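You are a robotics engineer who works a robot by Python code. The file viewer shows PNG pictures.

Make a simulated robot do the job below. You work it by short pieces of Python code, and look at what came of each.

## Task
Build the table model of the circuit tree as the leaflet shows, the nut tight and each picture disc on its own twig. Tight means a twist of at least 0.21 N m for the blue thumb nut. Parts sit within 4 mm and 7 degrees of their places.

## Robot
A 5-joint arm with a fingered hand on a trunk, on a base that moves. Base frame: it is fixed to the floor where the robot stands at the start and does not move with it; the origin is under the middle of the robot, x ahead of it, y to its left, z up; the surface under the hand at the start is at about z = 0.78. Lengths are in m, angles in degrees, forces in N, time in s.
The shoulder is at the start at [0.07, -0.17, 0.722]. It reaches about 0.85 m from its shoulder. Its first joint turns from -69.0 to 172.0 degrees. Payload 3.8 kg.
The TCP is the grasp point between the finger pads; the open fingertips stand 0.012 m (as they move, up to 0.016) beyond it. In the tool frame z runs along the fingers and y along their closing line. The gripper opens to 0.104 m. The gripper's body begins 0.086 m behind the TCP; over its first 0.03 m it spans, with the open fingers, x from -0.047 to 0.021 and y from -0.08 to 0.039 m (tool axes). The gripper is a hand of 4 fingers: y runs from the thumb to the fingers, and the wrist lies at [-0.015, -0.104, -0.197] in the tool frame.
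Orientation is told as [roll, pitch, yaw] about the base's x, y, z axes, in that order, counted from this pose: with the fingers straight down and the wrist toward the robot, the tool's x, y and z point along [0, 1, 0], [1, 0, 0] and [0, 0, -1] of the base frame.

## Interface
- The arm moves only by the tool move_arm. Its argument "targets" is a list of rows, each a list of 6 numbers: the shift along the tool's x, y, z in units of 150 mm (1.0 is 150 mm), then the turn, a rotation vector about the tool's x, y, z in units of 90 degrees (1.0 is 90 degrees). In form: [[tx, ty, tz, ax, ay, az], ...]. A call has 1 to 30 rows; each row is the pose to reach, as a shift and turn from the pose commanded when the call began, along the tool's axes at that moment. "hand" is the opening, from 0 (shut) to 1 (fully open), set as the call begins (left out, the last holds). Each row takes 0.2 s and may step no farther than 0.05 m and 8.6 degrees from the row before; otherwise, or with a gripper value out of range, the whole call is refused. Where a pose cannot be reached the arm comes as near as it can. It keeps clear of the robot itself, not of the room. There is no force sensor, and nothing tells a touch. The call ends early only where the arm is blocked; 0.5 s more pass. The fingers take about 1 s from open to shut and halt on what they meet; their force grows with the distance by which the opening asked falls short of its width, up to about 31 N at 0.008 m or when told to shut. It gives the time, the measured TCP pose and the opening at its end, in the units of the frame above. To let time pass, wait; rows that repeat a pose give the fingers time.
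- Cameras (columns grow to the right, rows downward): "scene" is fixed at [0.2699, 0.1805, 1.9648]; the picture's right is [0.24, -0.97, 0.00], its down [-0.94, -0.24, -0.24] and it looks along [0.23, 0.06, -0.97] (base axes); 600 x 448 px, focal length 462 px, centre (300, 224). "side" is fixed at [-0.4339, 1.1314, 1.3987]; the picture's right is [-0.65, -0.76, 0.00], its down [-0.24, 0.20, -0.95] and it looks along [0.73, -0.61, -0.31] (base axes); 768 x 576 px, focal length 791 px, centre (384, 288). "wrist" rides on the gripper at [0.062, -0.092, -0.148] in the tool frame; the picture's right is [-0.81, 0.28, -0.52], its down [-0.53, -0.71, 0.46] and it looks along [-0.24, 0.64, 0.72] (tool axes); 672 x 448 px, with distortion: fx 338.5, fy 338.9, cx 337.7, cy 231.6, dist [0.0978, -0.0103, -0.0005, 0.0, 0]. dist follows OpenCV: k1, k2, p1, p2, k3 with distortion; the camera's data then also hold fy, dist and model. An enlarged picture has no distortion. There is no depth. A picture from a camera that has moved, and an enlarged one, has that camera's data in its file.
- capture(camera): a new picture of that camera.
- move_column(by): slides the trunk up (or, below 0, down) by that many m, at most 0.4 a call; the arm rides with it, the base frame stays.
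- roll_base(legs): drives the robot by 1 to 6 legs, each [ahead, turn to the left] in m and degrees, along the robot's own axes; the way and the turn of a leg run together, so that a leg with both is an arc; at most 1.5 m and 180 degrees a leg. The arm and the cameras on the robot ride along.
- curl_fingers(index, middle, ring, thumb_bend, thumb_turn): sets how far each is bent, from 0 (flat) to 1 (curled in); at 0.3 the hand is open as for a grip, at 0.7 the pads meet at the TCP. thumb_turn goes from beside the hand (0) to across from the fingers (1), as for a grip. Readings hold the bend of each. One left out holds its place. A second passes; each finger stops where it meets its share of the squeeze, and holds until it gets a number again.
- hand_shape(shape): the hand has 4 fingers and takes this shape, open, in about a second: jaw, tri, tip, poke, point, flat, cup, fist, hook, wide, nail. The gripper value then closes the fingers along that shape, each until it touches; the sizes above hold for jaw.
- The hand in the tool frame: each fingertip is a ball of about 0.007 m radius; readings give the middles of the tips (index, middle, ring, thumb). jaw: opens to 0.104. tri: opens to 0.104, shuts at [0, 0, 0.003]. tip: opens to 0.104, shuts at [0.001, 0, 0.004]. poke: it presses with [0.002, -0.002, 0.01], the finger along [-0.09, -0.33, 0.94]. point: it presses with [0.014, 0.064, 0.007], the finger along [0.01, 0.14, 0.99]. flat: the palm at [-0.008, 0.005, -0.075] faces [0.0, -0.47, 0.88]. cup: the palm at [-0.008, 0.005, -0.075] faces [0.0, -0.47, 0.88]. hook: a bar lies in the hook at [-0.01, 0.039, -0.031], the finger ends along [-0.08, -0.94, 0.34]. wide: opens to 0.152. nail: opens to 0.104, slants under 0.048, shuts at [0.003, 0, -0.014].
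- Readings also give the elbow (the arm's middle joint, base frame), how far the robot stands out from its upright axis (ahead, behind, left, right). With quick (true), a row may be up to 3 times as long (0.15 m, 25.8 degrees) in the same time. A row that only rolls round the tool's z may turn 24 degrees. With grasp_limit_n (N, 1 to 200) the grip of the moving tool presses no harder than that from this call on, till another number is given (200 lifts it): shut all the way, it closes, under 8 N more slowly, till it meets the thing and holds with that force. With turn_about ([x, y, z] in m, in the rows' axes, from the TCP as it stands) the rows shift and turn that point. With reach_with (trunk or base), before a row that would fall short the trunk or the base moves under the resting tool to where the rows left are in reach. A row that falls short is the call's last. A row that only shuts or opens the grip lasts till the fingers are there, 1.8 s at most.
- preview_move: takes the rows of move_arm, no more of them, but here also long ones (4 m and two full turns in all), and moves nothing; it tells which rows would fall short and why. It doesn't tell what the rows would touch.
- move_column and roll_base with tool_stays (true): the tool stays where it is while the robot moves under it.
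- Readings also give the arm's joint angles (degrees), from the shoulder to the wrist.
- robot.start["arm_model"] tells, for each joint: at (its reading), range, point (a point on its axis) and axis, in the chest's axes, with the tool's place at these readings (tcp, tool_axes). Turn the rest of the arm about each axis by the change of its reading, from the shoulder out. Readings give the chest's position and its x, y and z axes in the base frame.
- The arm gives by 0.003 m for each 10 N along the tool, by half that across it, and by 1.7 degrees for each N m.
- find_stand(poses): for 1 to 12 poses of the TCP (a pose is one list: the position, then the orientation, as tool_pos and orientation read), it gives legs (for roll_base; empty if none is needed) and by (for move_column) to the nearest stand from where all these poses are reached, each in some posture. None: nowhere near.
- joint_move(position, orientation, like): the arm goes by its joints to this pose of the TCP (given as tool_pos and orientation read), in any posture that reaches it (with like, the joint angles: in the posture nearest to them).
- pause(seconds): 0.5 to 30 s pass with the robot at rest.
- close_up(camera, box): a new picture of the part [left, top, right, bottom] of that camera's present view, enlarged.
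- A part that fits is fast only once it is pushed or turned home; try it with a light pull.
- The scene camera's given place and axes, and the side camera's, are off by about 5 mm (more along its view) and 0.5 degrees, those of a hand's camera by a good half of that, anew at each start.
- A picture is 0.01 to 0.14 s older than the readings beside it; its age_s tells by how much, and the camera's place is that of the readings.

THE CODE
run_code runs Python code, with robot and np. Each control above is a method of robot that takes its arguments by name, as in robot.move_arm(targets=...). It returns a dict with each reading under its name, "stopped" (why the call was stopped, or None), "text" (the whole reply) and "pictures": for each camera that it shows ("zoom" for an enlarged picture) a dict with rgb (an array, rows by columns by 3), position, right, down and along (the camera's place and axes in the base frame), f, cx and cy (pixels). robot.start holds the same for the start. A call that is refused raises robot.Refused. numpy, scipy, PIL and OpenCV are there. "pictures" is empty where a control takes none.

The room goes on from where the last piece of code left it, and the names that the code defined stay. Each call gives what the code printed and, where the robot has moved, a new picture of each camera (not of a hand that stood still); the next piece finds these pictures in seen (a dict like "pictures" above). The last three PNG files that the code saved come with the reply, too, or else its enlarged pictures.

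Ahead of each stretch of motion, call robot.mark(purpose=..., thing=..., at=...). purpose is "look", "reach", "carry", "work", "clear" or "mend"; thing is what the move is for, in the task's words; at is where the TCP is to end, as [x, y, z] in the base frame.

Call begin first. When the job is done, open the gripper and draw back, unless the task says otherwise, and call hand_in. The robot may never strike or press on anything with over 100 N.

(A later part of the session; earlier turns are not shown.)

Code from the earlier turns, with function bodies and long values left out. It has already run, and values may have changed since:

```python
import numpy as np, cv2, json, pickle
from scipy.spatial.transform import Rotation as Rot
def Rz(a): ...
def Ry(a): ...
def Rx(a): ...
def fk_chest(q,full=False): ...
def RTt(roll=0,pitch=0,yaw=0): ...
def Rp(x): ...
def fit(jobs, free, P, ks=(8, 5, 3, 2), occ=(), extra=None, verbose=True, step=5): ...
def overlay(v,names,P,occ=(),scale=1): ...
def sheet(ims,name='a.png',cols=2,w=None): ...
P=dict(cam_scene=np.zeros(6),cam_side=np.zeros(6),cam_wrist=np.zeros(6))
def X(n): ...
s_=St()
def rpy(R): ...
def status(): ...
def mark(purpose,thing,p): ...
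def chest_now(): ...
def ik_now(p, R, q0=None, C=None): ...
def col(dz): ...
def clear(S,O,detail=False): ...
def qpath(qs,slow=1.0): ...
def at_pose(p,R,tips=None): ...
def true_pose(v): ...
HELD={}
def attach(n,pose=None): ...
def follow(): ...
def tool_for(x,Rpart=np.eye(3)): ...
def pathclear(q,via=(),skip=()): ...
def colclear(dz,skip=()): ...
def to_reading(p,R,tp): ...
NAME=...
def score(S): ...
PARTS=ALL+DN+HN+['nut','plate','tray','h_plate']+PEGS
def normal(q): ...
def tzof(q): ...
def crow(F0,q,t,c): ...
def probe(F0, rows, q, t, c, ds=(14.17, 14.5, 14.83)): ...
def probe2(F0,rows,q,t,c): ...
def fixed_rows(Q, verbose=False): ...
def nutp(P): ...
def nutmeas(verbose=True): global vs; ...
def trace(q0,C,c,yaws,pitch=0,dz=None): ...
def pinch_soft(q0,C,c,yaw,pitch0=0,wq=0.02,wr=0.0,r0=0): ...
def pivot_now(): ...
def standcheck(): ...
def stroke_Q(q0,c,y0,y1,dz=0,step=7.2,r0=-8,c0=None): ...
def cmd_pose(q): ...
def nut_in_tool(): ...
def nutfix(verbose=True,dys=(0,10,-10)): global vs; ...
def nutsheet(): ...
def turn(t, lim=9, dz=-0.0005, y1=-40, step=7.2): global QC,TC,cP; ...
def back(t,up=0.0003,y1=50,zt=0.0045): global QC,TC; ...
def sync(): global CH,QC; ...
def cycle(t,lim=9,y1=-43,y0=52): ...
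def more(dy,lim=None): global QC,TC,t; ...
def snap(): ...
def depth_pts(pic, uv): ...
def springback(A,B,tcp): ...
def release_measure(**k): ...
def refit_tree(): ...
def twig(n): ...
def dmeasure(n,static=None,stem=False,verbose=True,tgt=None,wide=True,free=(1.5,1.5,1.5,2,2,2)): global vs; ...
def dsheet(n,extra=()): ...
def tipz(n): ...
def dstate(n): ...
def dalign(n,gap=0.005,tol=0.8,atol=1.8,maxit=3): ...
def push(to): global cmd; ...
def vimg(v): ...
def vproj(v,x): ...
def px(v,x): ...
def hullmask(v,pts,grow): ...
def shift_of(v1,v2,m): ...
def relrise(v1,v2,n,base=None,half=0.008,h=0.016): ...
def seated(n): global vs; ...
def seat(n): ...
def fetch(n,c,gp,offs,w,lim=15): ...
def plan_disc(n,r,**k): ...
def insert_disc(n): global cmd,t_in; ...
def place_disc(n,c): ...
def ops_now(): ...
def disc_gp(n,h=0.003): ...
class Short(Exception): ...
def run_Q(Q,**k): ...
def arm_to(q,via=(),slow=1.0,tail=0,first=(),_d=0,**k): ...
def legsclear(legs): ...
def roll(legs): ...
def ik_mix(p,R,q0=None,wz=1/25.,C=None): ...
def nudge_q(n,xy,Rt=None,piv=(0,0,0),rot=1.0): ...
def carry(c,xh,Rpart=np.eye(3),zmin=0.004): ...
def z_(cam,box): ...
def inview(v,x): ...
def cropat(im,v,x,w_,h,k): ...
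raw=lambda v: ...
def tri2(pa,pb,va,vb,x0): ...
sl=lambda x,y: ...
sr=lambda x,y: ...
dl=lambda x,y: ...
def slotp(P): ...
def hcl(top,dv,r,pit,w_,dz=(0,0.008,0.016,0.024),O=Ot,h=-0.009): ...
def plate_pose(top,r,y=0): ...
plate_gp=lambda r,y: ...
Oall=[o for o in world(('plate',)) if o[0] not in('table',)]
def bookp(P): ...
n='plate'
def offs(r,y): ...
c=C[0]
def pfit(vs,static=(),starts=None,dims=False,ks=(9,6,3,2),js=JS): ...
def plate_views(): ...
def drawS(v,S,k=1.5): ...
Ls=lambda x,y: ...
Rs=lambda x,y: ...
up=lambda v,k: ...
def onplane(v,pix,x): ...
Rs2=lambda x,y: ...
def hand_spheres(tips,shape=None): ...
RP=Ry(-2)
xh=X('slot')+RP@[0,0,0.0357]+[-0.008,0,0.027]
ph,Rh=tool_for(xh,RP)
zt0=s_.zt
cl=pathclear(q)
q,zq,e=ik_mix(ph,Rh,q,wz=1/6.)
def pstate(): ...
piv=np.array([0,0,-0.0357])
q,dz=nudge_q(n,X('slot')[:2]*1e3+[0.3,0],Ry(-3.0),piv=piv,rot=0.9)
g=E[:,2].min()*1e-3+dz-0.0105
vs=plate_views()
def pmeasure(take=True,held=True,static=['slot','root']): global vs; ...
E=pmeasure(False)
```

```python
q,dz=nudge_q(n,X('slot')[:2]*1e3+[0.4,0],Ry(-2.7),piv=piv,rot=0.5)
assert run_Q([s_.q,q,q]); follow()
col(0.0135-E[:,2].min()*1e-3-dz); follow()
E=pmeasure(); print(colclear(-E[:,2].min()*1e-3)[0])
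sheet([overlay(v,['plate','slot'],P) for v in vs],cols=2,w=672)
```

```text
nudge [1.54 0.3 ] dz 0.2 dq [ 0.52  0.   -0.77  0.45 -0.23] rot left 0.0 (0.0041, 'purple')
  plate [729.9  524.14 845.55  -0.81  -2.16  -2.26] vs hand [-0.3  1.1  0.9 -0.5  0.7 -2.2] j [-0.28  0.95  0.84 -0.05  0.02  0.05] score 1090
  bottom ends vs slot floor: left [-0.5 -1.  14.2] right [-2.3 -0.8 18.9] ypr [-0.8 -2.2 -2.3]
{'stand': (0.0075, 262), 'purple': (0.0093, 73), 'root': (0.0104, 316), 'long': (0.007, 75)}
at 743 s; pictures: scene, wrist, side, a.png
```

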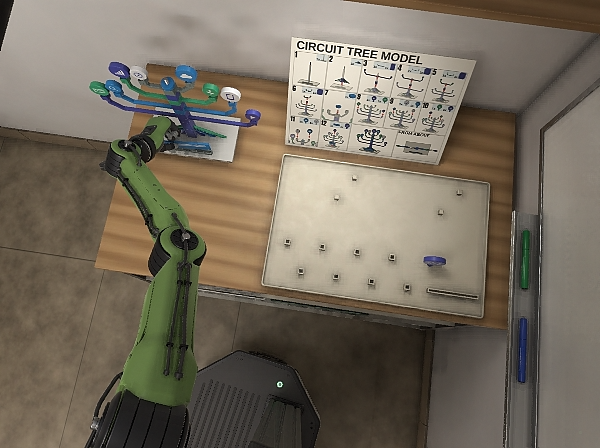

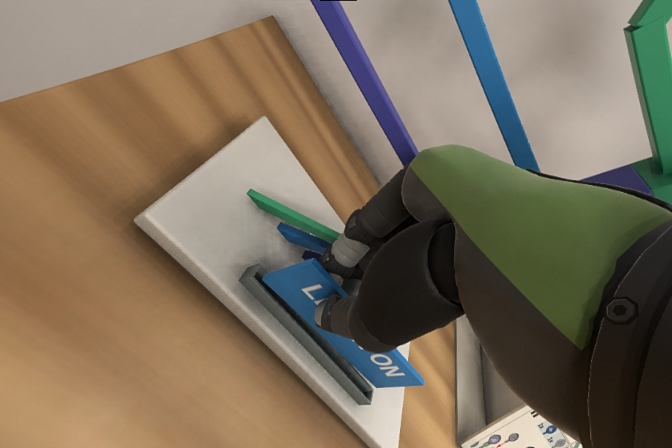

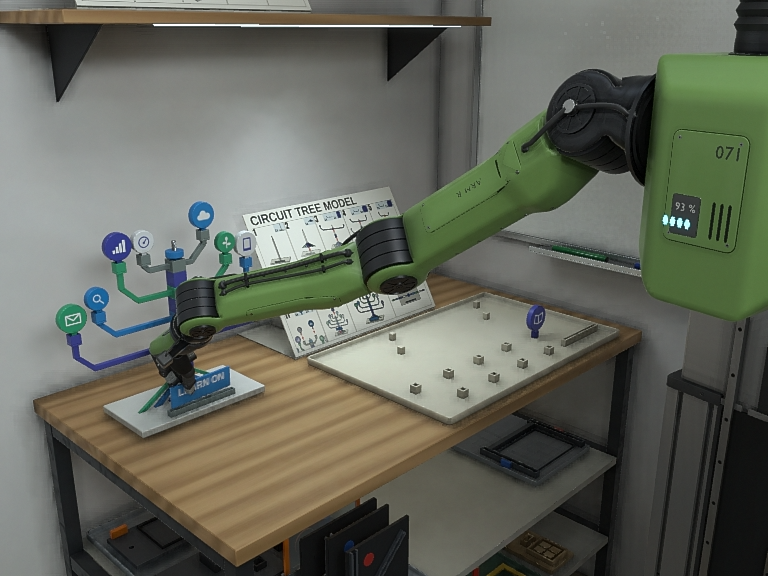

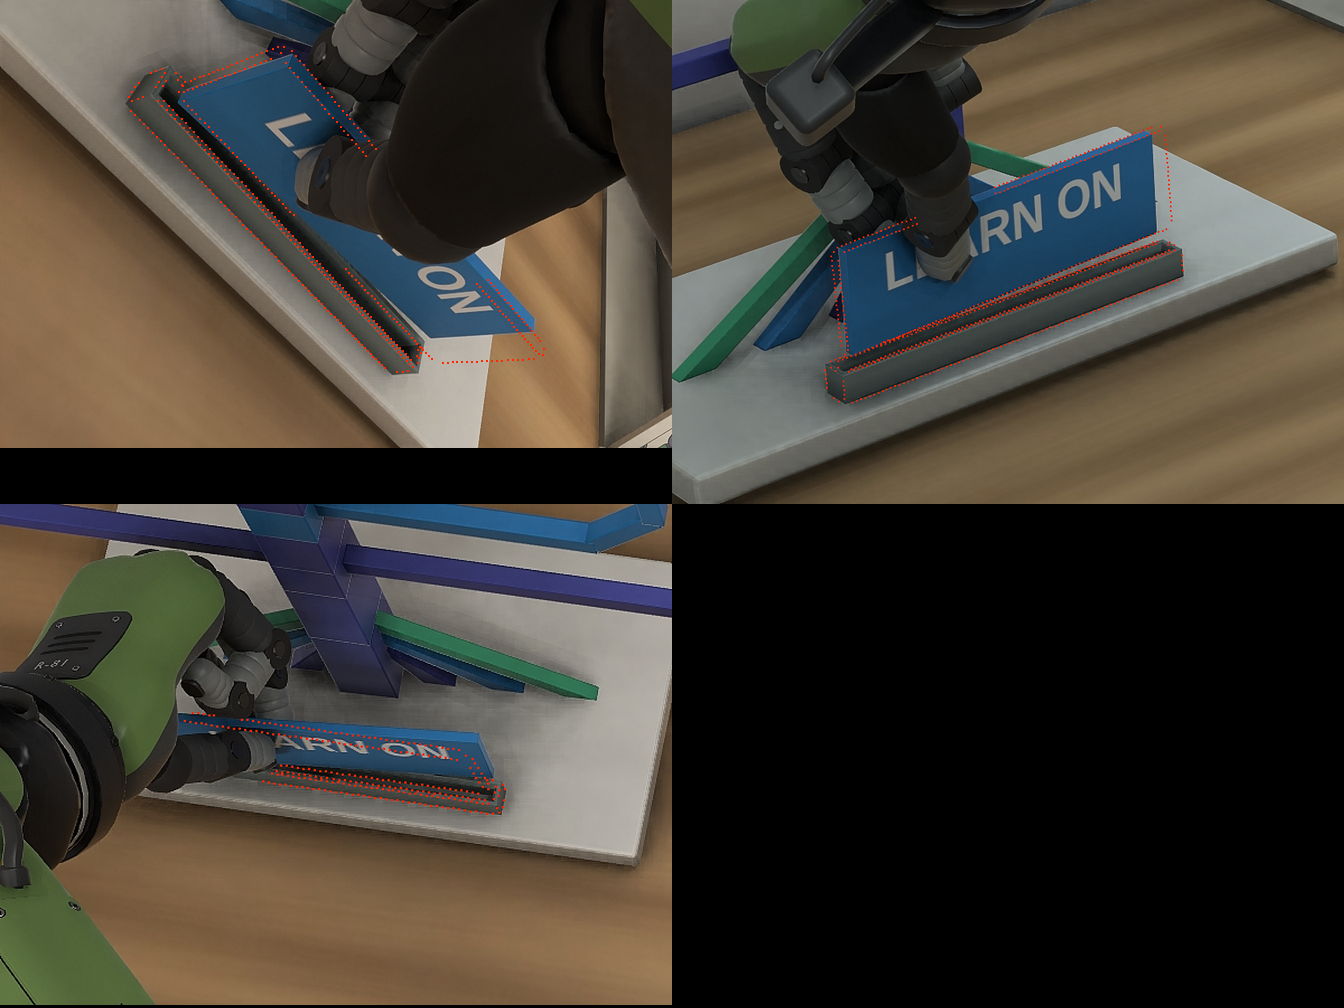

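```python
print(np.round(s_.tips*1e3,1),s_.w); print({k:v for k,v in s_.r.items() if k not in('pictures',)}.get('text','')[:1500])
def pwide(static=['slot','root']):
    k=vs[0].key; x0=P['plate'].copy(); x0[3:]=[0,-2.5,0]; best=None; j0=P['j_'+k].copy()
    for y in(-4,0,2.5,5):
        for r in(-2,0,2):
            for du in(0,1.5):
                P['plate']=x0+[du+0.5*y,0,-0.5*r,y,0,r]; P['j_'+k]=j0.copy()
                sc=score(fit([(v,['plate',*static]) for v in vs],{'plate':[2,2,2,3,3,3],'j_'+k:[1.5]*3+[.1]*3},P,ks=(9,6,3,2),occ=PARTS,verbose=False,step=4))
                if best is None or sc>best[0]: best=(sc,P['plate'].copy(),P['j_'+k].copy())
    P['plate'],P['j_'+k]=best[1:]; print('  plate',np.round(P['plate'],2),'j',np.round(P['j_'+k],2),'score %.0f'%best[0])
    if HELD: attach('plate',true_pose(vs[0])); print('  in hand',np.round(HELD['t']*1e3,1),np.round(rpy(HELD['R'].T),1),'tips',np.round((s_.tips[[0,1,3]]-HELD['t'])@HELD['R']*1e3,1).tolist())
    return pstate()
E=pwide()
sheet([overlay(v,['plate','slot'],P) for v in vs],cols=2,w=672)
```

```text
[[  8.2   5.4   3.5]
 [ -8.4   4.9   4. ]
 [-25.4  -3.4 -66. ]
 [ -0.2  -8.3   3. ]] 0.0002
time_s: 743.3
tool_pos: [0.6755, 0.6213, 0.8381]
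orientation: [-20.3, -5.4, 12.1]
width: 0.0002
shape: tri
bend: [0.7, 0.7, 1.0, 0.69, 1.0]
fingertips: [[0.0082, 0.0054, 0.0035], [-0.0084, 0.0049, 0.004], [-0.0254, -0.0034, -0.066], [-0.0002, -0.0083, 0.003]]
joint angles: [19.8, 49.3, 0.0, 43.6, 0.0, -62.2, 51.5]
elbow: [0.3619, 0.4477, 1.0948]
trunk travel left (down, up): [-0.749, 0.191]
robot x, y, heading: [-0.0741, 0.2975, 86.6]
stands out: [0.466, 0.272, 0.309, 0.773]
chest position: [-0.073, 0.2981, 1.2965]
chest axes: [[0.0567, 0.9984, 0.0002], [-0.9984, 0.0567, 0.0], [0.0, -0.0002, 1.0]]
  plate [734.28 522.38 843.35   4.63  -0.89   0.77] j [ 0.34  0.73  0.2  -0.03  0.04  0.07] score 1331
  in hand [-30.5  -0.2   5.1] [-21.2  -4.4   1.9] tips [[5.3, 36.9, -12.0], [4.9, 21.2, -6.5], [-8.3, 28.8, -9.5]]
  bottom ends vs slot floor: left [-2.7 -0.9 15.1] right [ 7.  -0.5 13.5] ypr [ 4.6 -0.9  0.8]
at 743 s; pictures: a.png
```

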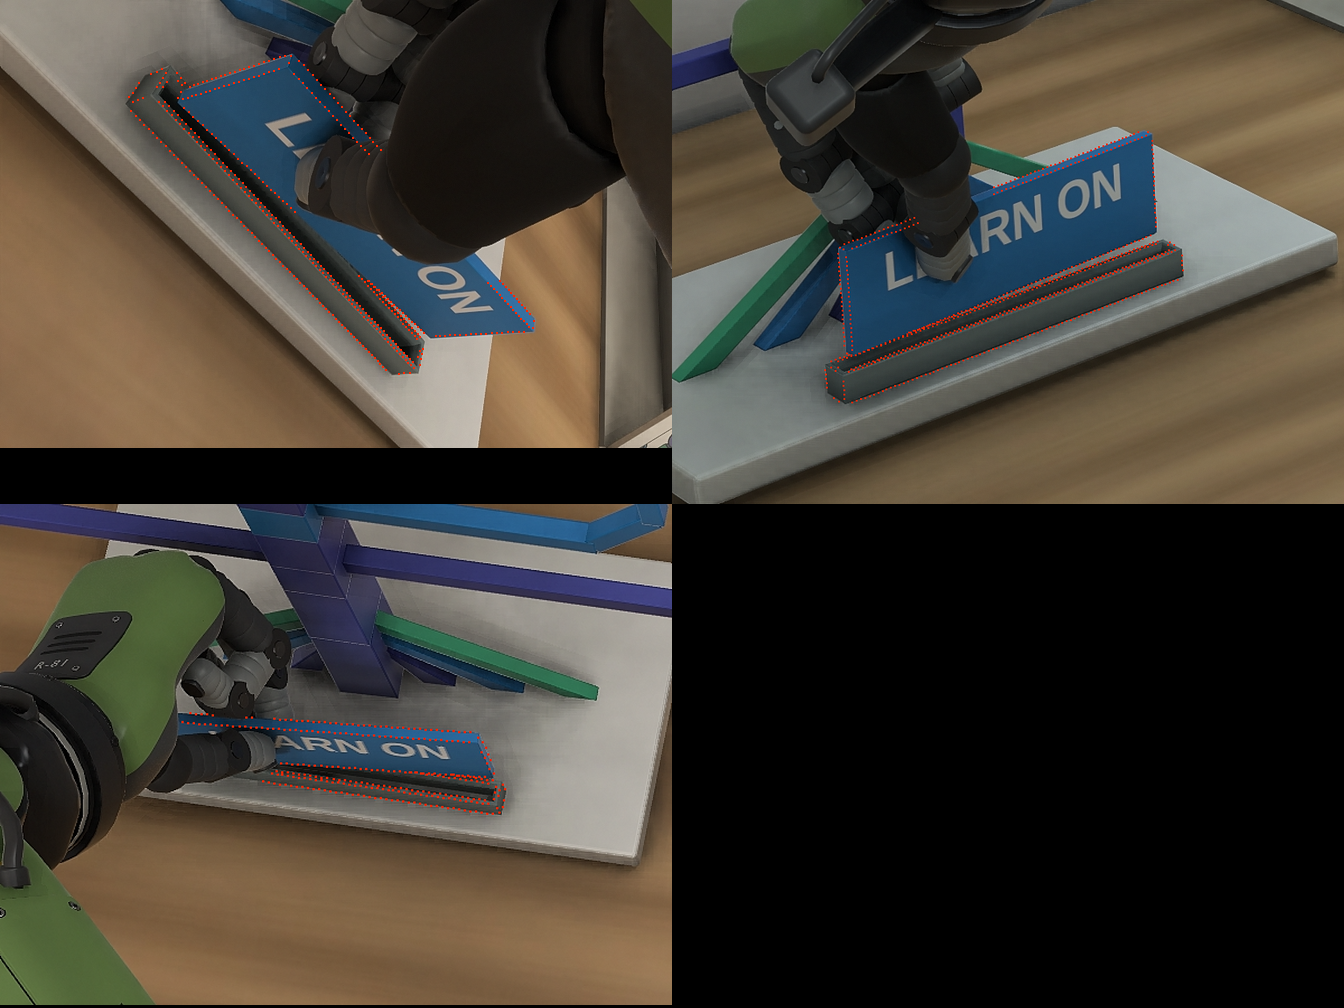

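```python
piv=np.array([0,0,-0.0357])
q,dz=nudge_q(n,X('slot')[:2]*1e3+[0.2,0],Ry(-1.8)@Rx(-1.2),piv=piv,rot=1.0)
path=qpath([s_.q,q],0.3)[0]; o,Rc=chest_now(); print([np.round((Rc@(fk_chest(x)[0]-fk_chest(s_.q)[0]))*1e3,1).tolist() for x in path])
```

```text
nudge [-0.    1.52] dz 39.7 dq [ 1.2   1.97  5.17 -9.58  0.63] rot left 0.7 (0.0036, 'purple')
[[0.0, 0.0, 0.0], [0.3, 0.4, 6.6], [0.5, 1.0, 19.8], [0.3, 1.4, 33.1], [-0.0, 1.5, 39.7]]
at 743 s; pictures: none, as the robot has not moved
```

```python
def cand(tilt,rl,xy=(0.2,0)):
    Rt=Ry(tilt)@Rx(rl); xb=X('slot')+[xy[0]*1e-3,xy[1]*1e-3,0.0145+0.06*abs(np.sin(np.radians(rl)))]; ph,Rh=tool_for(xb-Rt@piv,Rt)
    pr,Rr=to_reading(ph,Rh,true_pose(vs[0])); q,zq,e=ik_now(pr,Rr,s_.q)
    cl=clear(np.vstack([at_pose(ph+[0,0,z],Rh) for z in(0,-0.006,-0.012,-0.0145)]),Oall,True)
    return q,zq-pr[2],e,{k:v[0] for k,v in cl.items()},rpy(Rh)
for tilt in(0,-2,-4):
    for rl in(0,-2,-4):
        q,dz,e,cl,a=cand(tilt,rl); print(tilt,rl,'dz %+.1f'%(dz*1e3),np.round(q-s_.q,1),np.round(a,1),cl)
```

```text
0 0 dz +28.8 [ 3.3  1.1  0.9 -7.1 -0.3] [-21.2  -4.4   1.9] {'stand': 0.006, 'purple': 0.0061, 'blue': 0.0119, 's1': 0.0108, 'root': 0.0084, 'long': 0.0053}
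0 -2 dz +51.8 [  3.7   2.3   4.3 -11.9  -2.5] [-23.2  -4.3   2. ] {'stand': 0.0068, 'purple': 0.0061, 'root': 0.0098, 'long': 0.0073}
0 -4 dz +79.5 [  4.5   3.8   7.8 -17.   -5. ] [-25.2  -4.2   2.2] {'stand': 0.0076, 'purple': 0.0061, 'root': 0.011, 'long': 0.0093}
-2 0 dz +39.8 [ 0.4  2.1  6.  -9.6  1.9] [-21.2  -6.4   1.9] {'stand': 0.0062, 'purple': 0.0091, 'root': 0.0097, 'long': 0.0064}
-2 -2 dz +63.3 [  1.2   3.3   8.9 -14.2  -0.5] [-23.2  -6.3   2. ] {'stand': 0.007, 'purple': 0.009, 'root': 0.011, 'long': 0.0082}
-2 -4 dz +91.7 [  2.3   4.8  12.  -19.2  -3.2] [-25.2  -6.2   2.2] {'stand': 0.0078, 'purple': 0.009, 'long': 0.0101}
-4 0 dz +53.0 [ -2.2   3.2  10.8 -12.2   3.9] [-21.3  -8.4   1.9] {'stand': 0.0063, 'purple': 0.0111, 'long': 0.0077}
-4 -2 dz +76.9 [ -1.1   4.5  13.4 -16.6   1.4] [-23.3  -8.3   2.1] {'stand': 0.0071, 'purple': 0.0116, 'long': 0.0094}
-4 -4 dz +105.9 [  0.4   6.   16.1 -21.4  -1.7] [-25.3  -8.2   2.2] {'stand': 0.0079, 'purple': 0.0113, 'long': 0.0111}
at 743 s; pictures: none, as the robot has not moved
```

```python
q,dz,e,cl,a=cand(-2,-0.8,xy=(-3.5,0)); qm,_,_,_,_=cand(-2,-0.8,xy=(-6,0)); via=[(s_.q+qm)/2]
cl=pathclear(q,via); print(dz,cl); assert cl[0]>0.003
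arm_to(q,via=via,slow=0.4); follow()
zb=min((X(n)+Rp(P[n])@[0,s*0.06,-0.0357]-X('slot'))[2] for s in(1,-1)); print(zb,colclear(0.0145-zb)[0])
col(0.0145-zb); follow()
E=pmeasure()
sheet([overlay(v,['plate','slot'],P) for v in vs],cols=2,w=672)
```

```text
0.044997012377312906 (0.0042, 'stand', 94)
0.05917111285774779 {'purple': (0.0079, 315), 'blue': (0.0114, 73), 's1': (0.008, 75), 'long': (0.008, 635)}
  plate [727.26 523.85 844.17  -1.07  -3.63   0.39] vs hand [-0.2  1.2 -1.5 -1.1 -1.6  1.3] j [-0.15  0.29 -0.33 -0.04  0.06  0.11] score 1198
  bottom ends vs slot floor: left [-2.   0.4 15.6] right [-4.2  0.5 14.8] ypr [-1.1 -3.6  0.4]
at 746 s; pictures: scene, wrist, side, a.png
```

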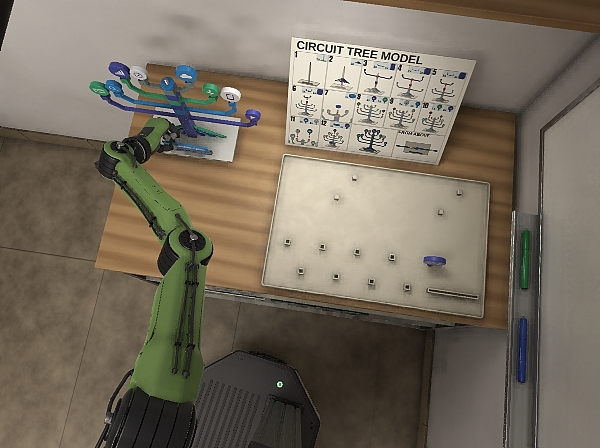

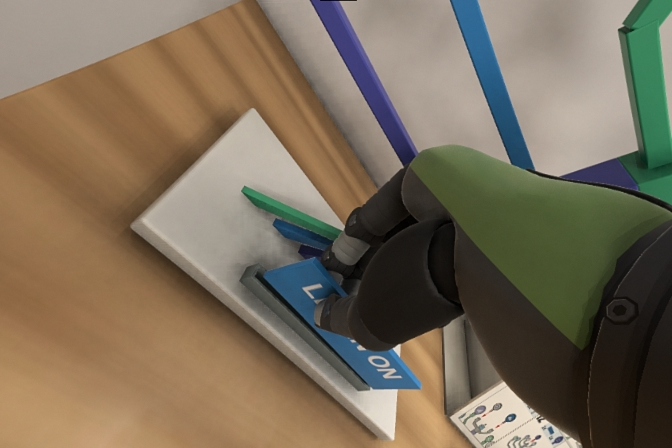

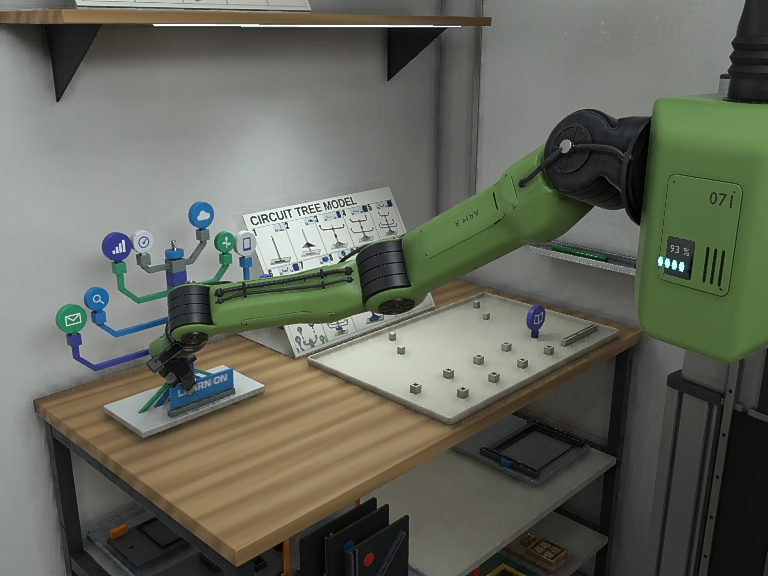

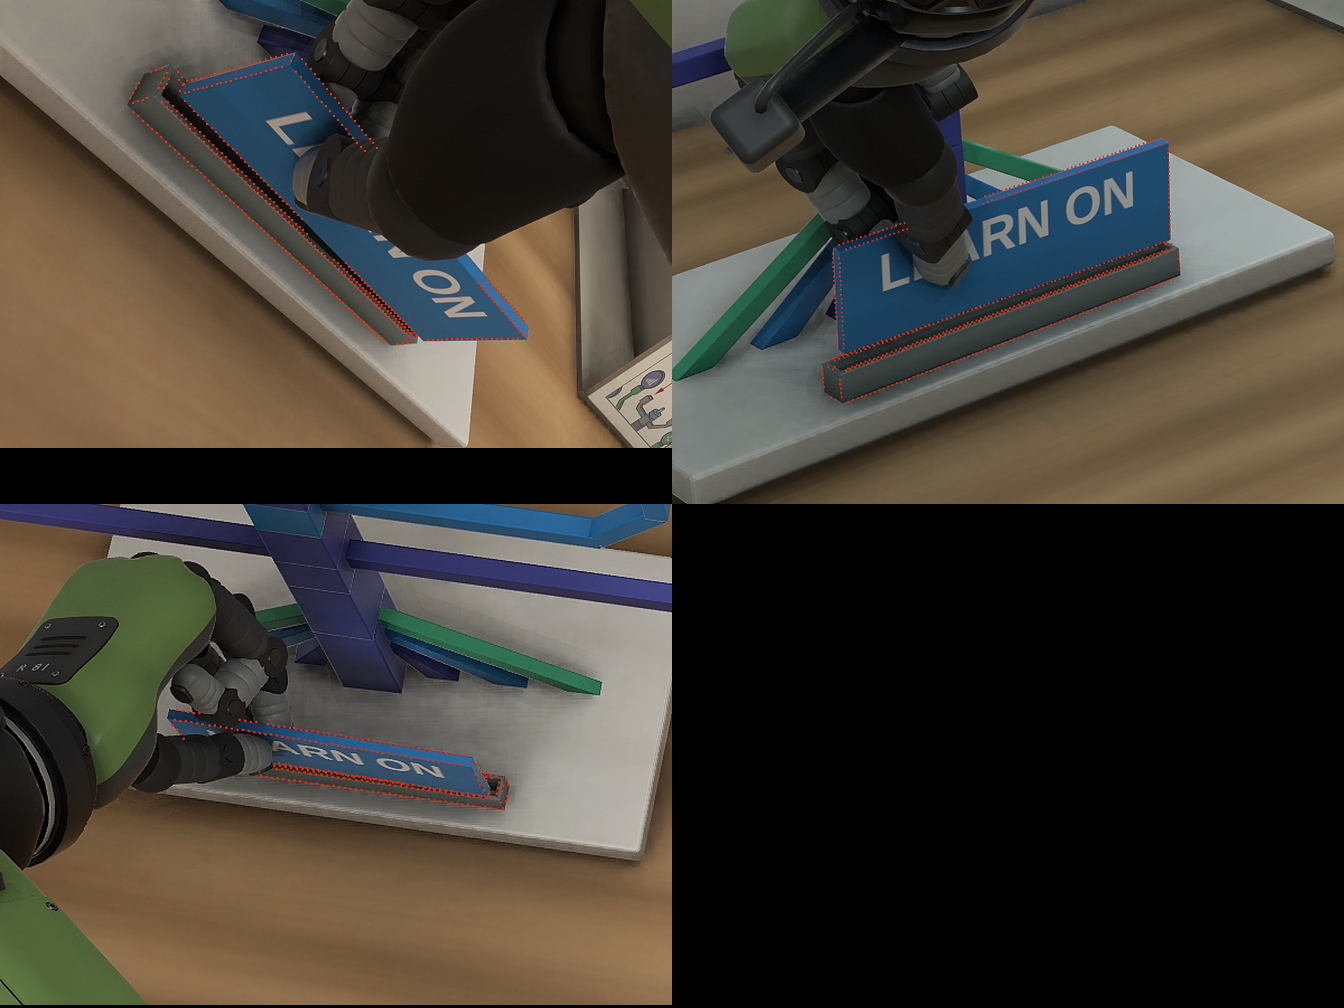

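```python
def pnudge(tilt,yaw,xy,dzw):
    # roll is chosen so that the height changes by dzw
    import io,contextlib
    def f(rl):
        Rn=Rp(P[n]); cpt=X(n)+Rn@piv; Rt=Rz(yaw)@Ry(tilt)@Rx(rl); dR=Rt@Rn.T; pt=X(n)-Rn@HELD['R'].T@HELD['t']
        ct=np.r_[X('slot')[:2]+np.array(xy)*1e-3,cpt[2]+dzw]; o,Rc=chest_now(); a0,b0=fk_chest(s_.q); p=o+Rc@a0+(ct+dR@(pt-cpt)-pt)
        q,zq,e=ik_now(p,dR@Rc@b0,s_.q); return q,zq-p[2]
    from scipy.optimize import brentq
    rl=brentq(lambda r:f(r)[1],-5,5); q,_=f(rl); print('roll',round(rl,2),'dq',np.round(q-s_.q,2),pathclear(q)); return q
q=pnudge(-3.2,0.1,(0.3,0),-0.0015)
assert run_Q([s_.q,(s_.q+q)/2,q]); follow()
E=pmeasure(); print(colclear(-E[:,2].min()*1e-3)[0])
sheet([overlay(v,['plate','slot'],P) for v in vs],cols=2,w=672)
```

```text
roll -0.12 dq [ 0.66 -0.08 -1.4   1.39 -1.68] (0.0012, 'stand', 253)
  plate [729.24 522.21 841.77  -1.58  -4.12   0.15] vs hand [ 0.3  0.5 -1.4 -1.5 -0.7  0.2] j [-0.24  0.22 -0.56  0.02  0.03  0.03] score 1219
  bottom ends vs slot floor: left [ 0.8 -1.4 13. ] right [-2.5 -1.4 12.7] ypr [-1.6 -4.1  0.1]
{'stand': (0.0072, 298), 'purple': (0.0101, 73), 'root': (0.0104, 316), 'long': (0.0068, 75)}
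at 747 s; pictures: scene, wrist, side, a.png
```

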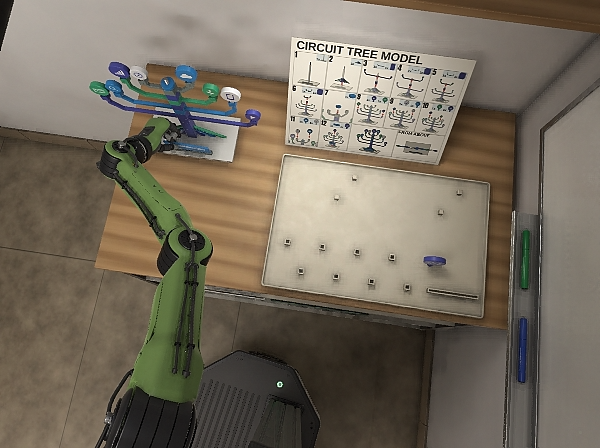

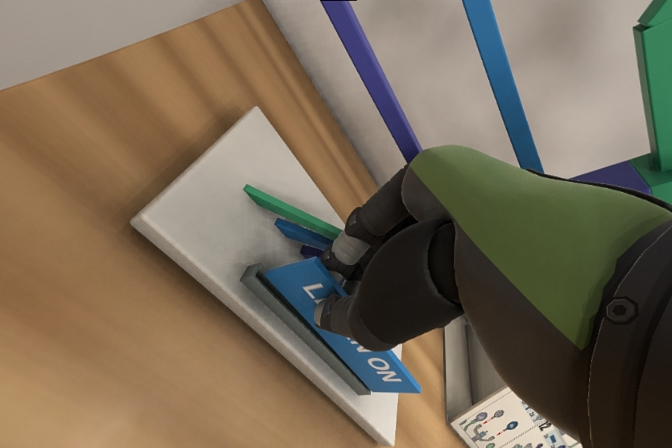

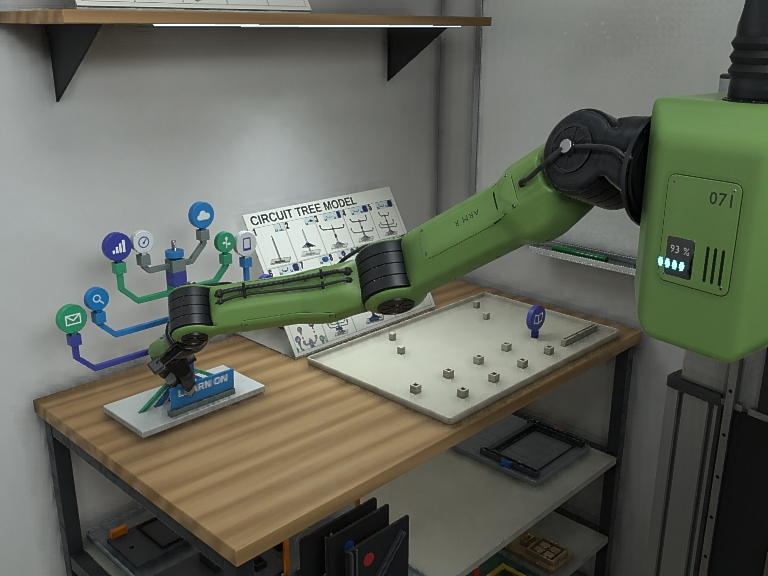

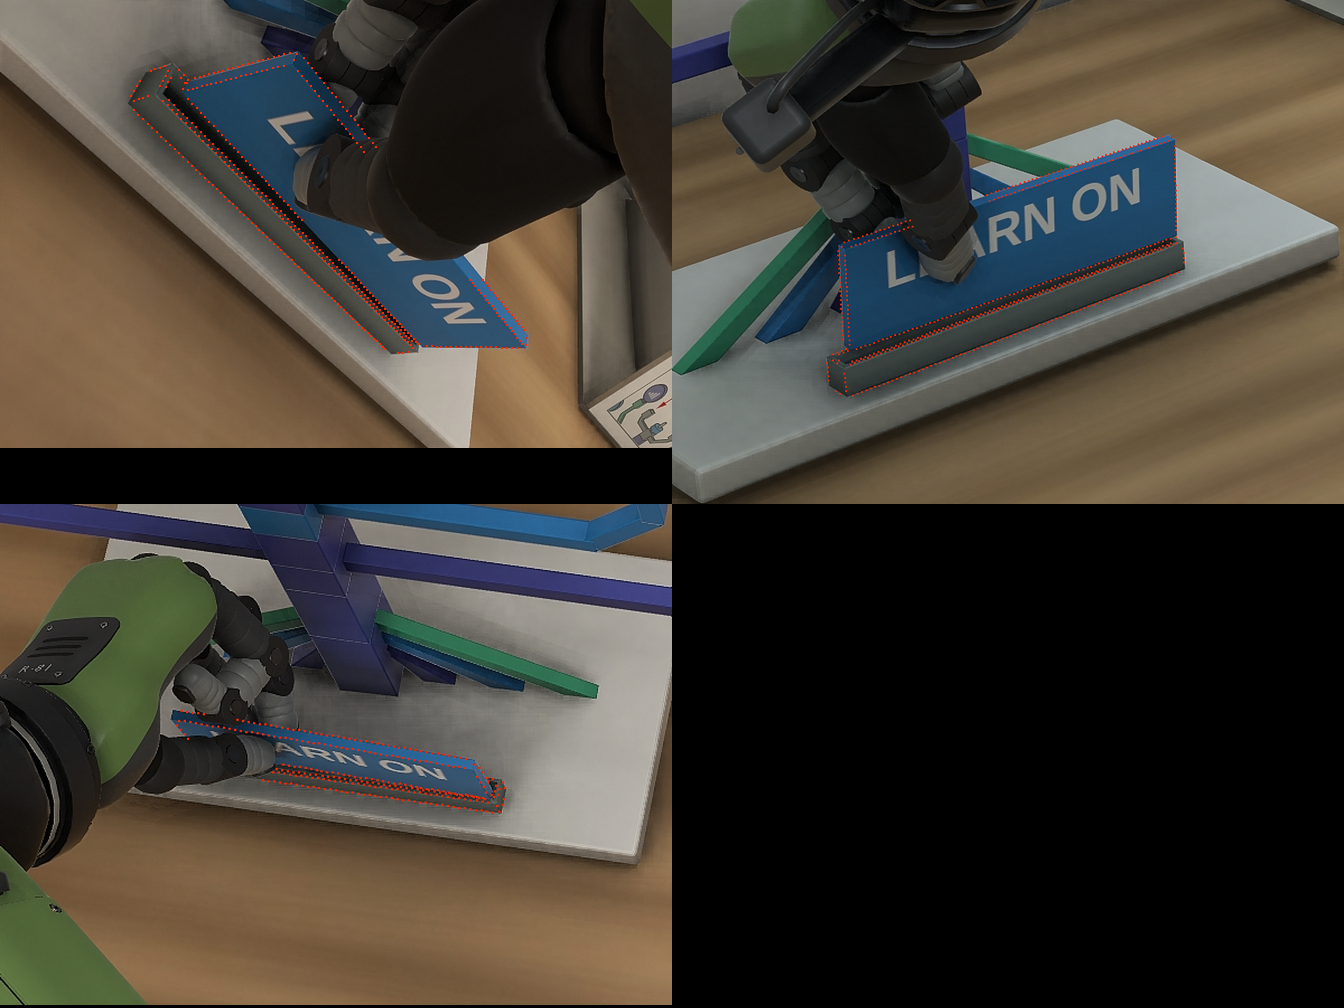

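```python
def pgoal(tilt,yaw,rl,left_uv):
    Rn=Rp(P[n]); lp=np.array([0,0.06,-0.0357]); cpt=X(n)+Rn@lp; Rt=Rz(yaw)@Ry(tilt)@Rx(rl); dR=Rt@Rn.T; pt=X(n)-Rn@HELD['R'].T@HELD['t']
    ct=np.r_[X('slot')[:2]+[0,0.06]+np.array(left_uv)*1e-3,cpt[2]]; o,Rc=chest_now(); a0,b0=fk_chest(s_.q); p=o+Rc@a0+(ct+dR@(pt-cpt)-pt)
    q,zq,e=ik_now(p,dR@Rc@b0,s_.q); return q,zq-p[2]
for tl in(-2,-2.5,-3):
    q,dz=pgoal(tl,0.8,-3,(-0.2,0)); print(tl,np.round(q-s_.q,2),'left corner dz %.1f'%(dz*1e3),pathclear(q,skip=('stand',)))
    if dz>0.0: break
assert -0.001<dz<0.012
assert run_Q([s_.q,(s_.q+q)/2,q]); follow()
E=pmeasure(); print(np.round(rpy(HELD['R'].T),1),colclear(-E[:,2].mean()*1e-3)[0])
sheet([overlay(v,['plate','slot'],P) for v in vs],cols=2,w=672)
```

```text
-2 [ 2.93  0.23 -1.08 -1.71 -6.42] left corner dz 11.9 (0.0049, 'long', 75)
  plate [732.32 527.35 856.82   1.05  -1.88  -2.81] vs hand [ 0.8 -0.4 -0.7  0.1  0.   0.1] j [-0.95  0.35  0.02  0.04  0.06 -0.02] score 1453
  bottom ends vs slot floor: left [-0.1  1.9 24.9] right [ 1.9  2.1 30.8] ypr [ 1.  -1.9 -2.8]
[-22.4  -2.    4.6] {'stand': (0.0057, 502), 'purple': (0.0068, 74), 'blue': (0.0095, 23), 'root': (0.0102, 555)}
at 748 s; pictures: scene, wrist, side, a.png
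```

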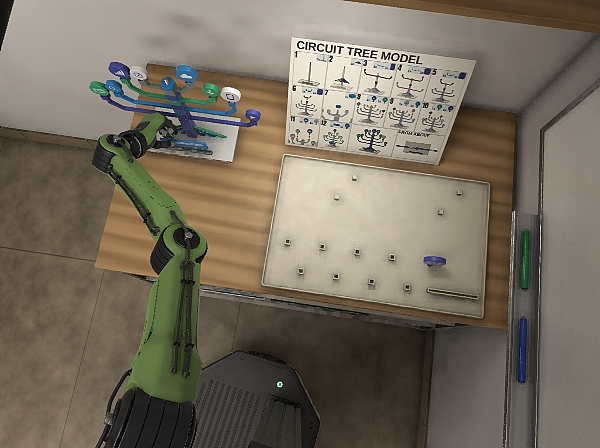

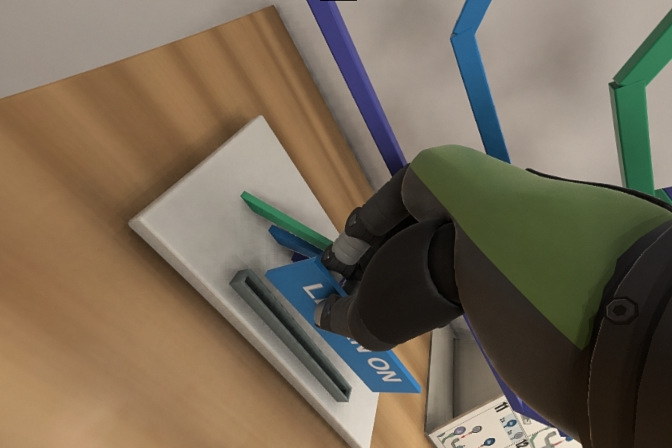

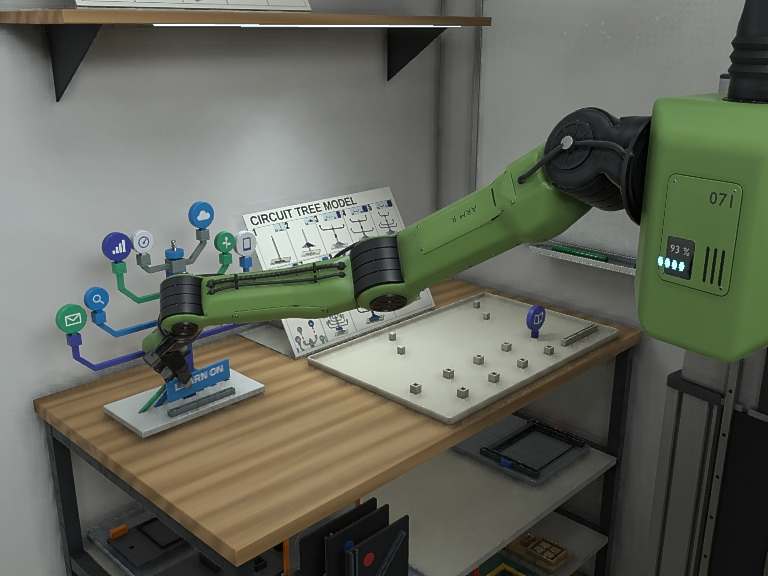

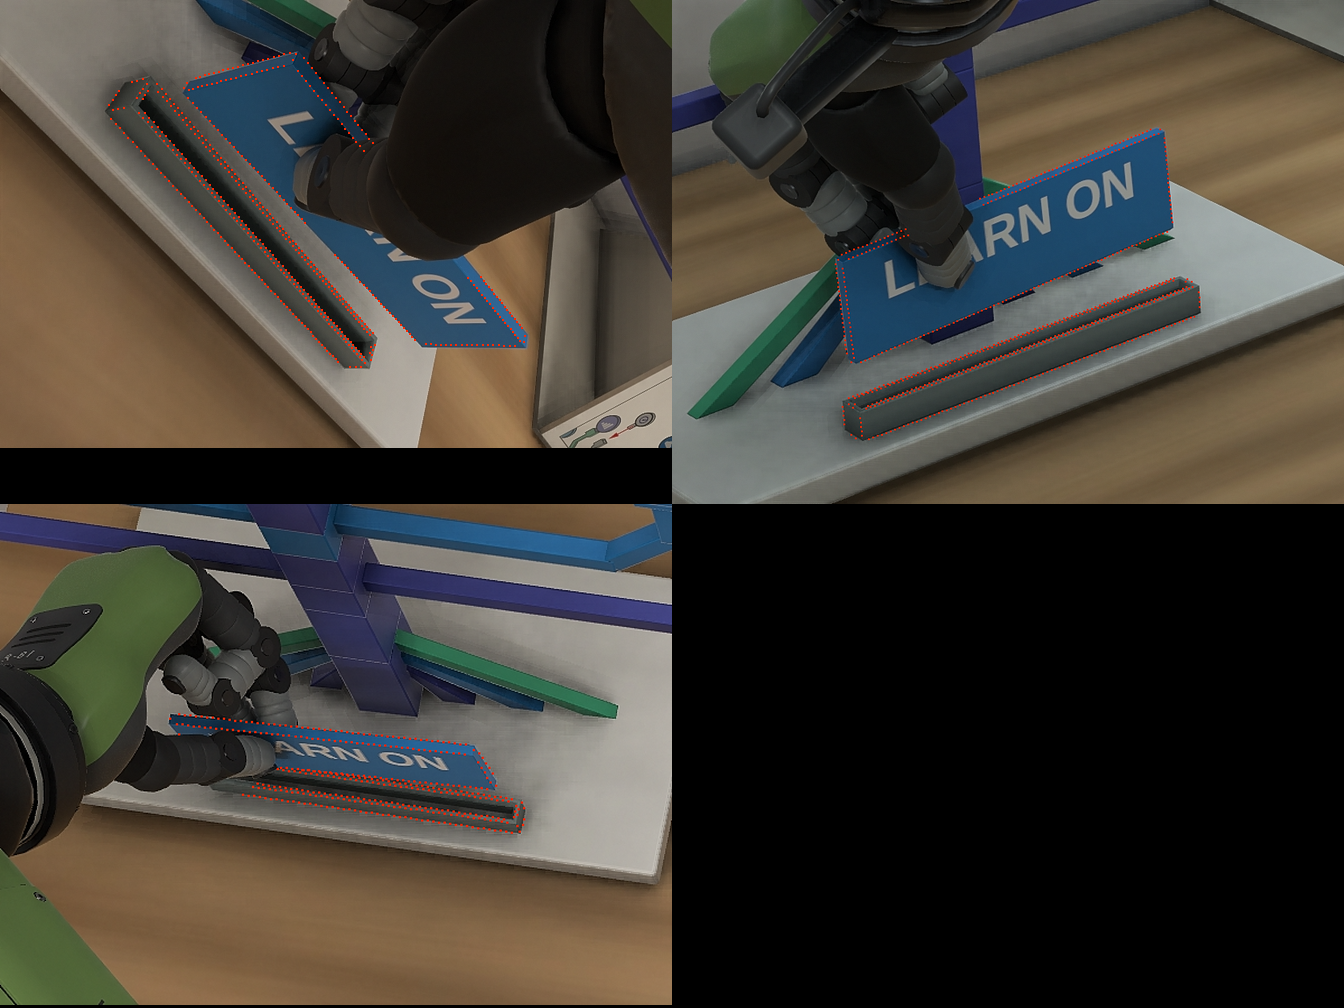

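```python
q,dz=pgoal(-1.9,0.5,-2.5,(-0.1,0.3)); print(np.round(q-s_.q,2),'left corner dz %.1f'%(dz*1e3),pathclear(q,skip=('stand',)))
assert abs(dz)<0.008
assert run_Q([s_.q,q,q]); follow()
col(0.012-E[0,2]*1e-3-dz); follow()
E=pmeasure(); print(np.round(rpy(HELD['R'].T),1),colclear(-E[:,2].mean()*1e-3)[0])
sheet([overlay(v,['plate','slot'],P) for v in vs],cols=2,w=672)
```

```text
[-0.17 -0.14 -0.5   0.4   0.77] left corner dz -3.9 (0.0053, 'purple', 74)
  plate [731.07 524.57 844.32   0.67  -1.91  -2.9 ] vs hand [-0.7  0.5  0.9  0.1  0.  -0.1] j [-0.51  0.62 -0.08  0.01  0.04  0.04] score 1298
  bottom ends vs slot floor: left [-0.9 -0.9 12.3] right [ 0.3 -0.7 18.4] ypr [ 0.7 -1.9 -2.9]
[-22.3  -2.    4.5] {'stand': (0.0049, 342), 'purple': (0.008, 73), 'root': (0.0086, 396), 'long': (0.0103, 75)}
at 749 s; pictures: scene, wrist, side, a.png
```

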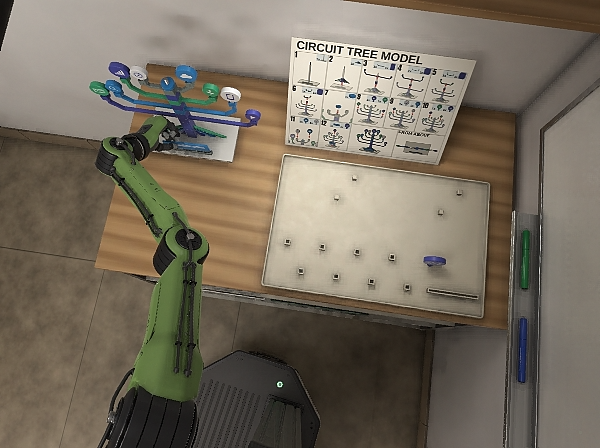

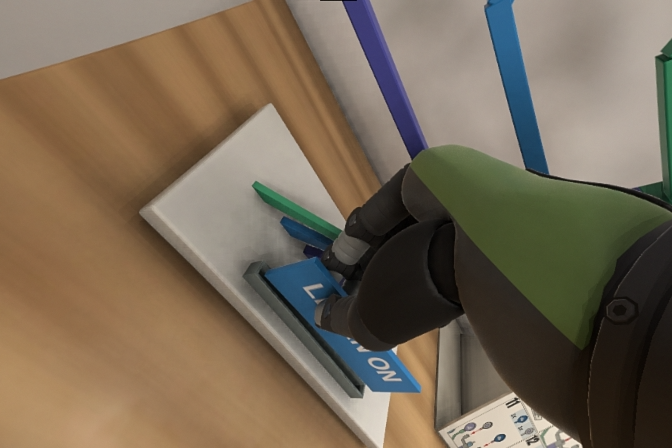

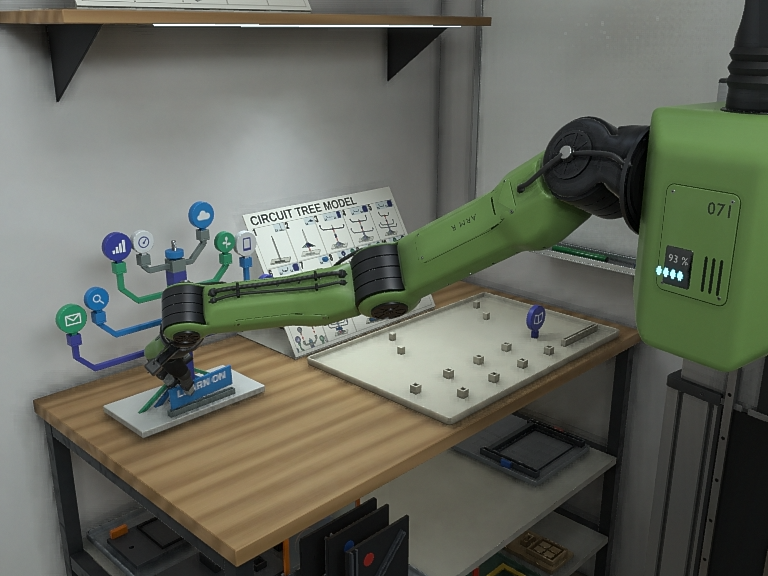

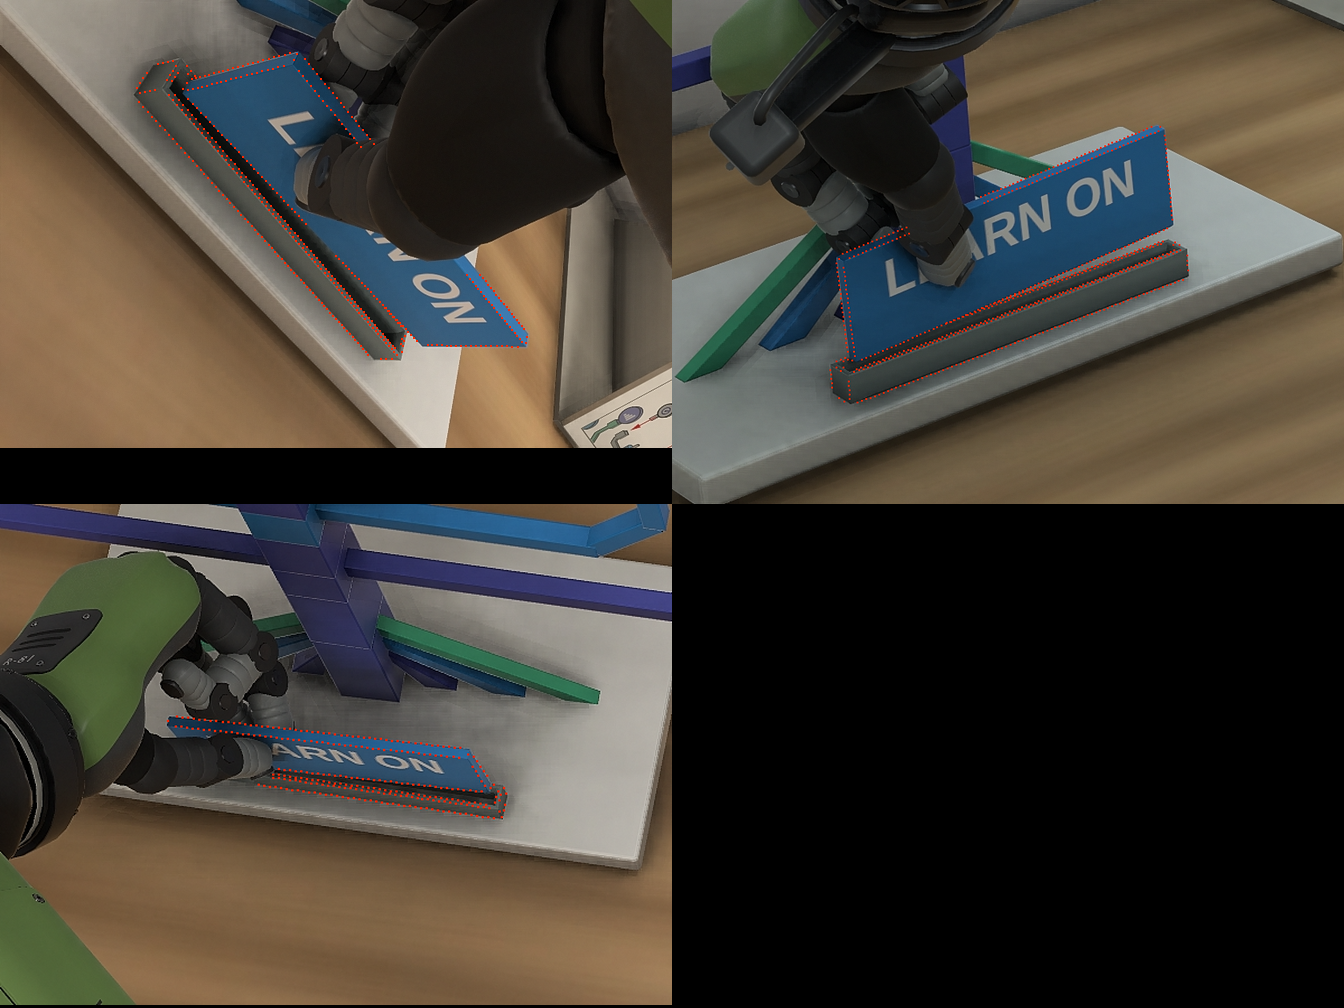

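```python
mark('work',NAME[n],s_.p-[0,0,0.015]); z_start=s_.zt; t_in=HELD['t'].copy()
col(-0.0125); follow()
E=pmeasure(); print(np.round(rpy(HELD['R'].T),1),np.round((HELD['t']-t_in)*1e3,1),s_.zt-z_start); status()
sheet([overlay(v,['plate','slot'],P) for v in vs],cols=2,w=672)
```

```text
plate [729.95 524.84 833.63  -0.1   -4.6   -3.93] vs hand [-0.2 -0.1 -0.4 -0.6 -2.7 -0.9] j [-0.27 -0.12 -1.28  0.01  0.03  0.05] score 996
  bottom ends vs slot floor: left [ 0.6 -1.4  0.7] right [-0.2 -1.1  8.9] ypr [-0.1 -4.6 -3.9]
[-21.1   0.5   5.3] [ 0.3 -1.1 -1. ] -0.013199999999999878
t 749.5 tcp [731.2 554.4 826.3] rpy [-25.48  -3.71   5.11] base [-0.043  0.303 81.15 ] zt 1.2294 q [ 22.6  51.7  49.3 -74.2  46. ] w 0.0002 | fk err [-2.4 -0.5  0.5] [-0.23  0.07 -0.15]
at 750 s; pictures: scene, wrist, side, a.png
```

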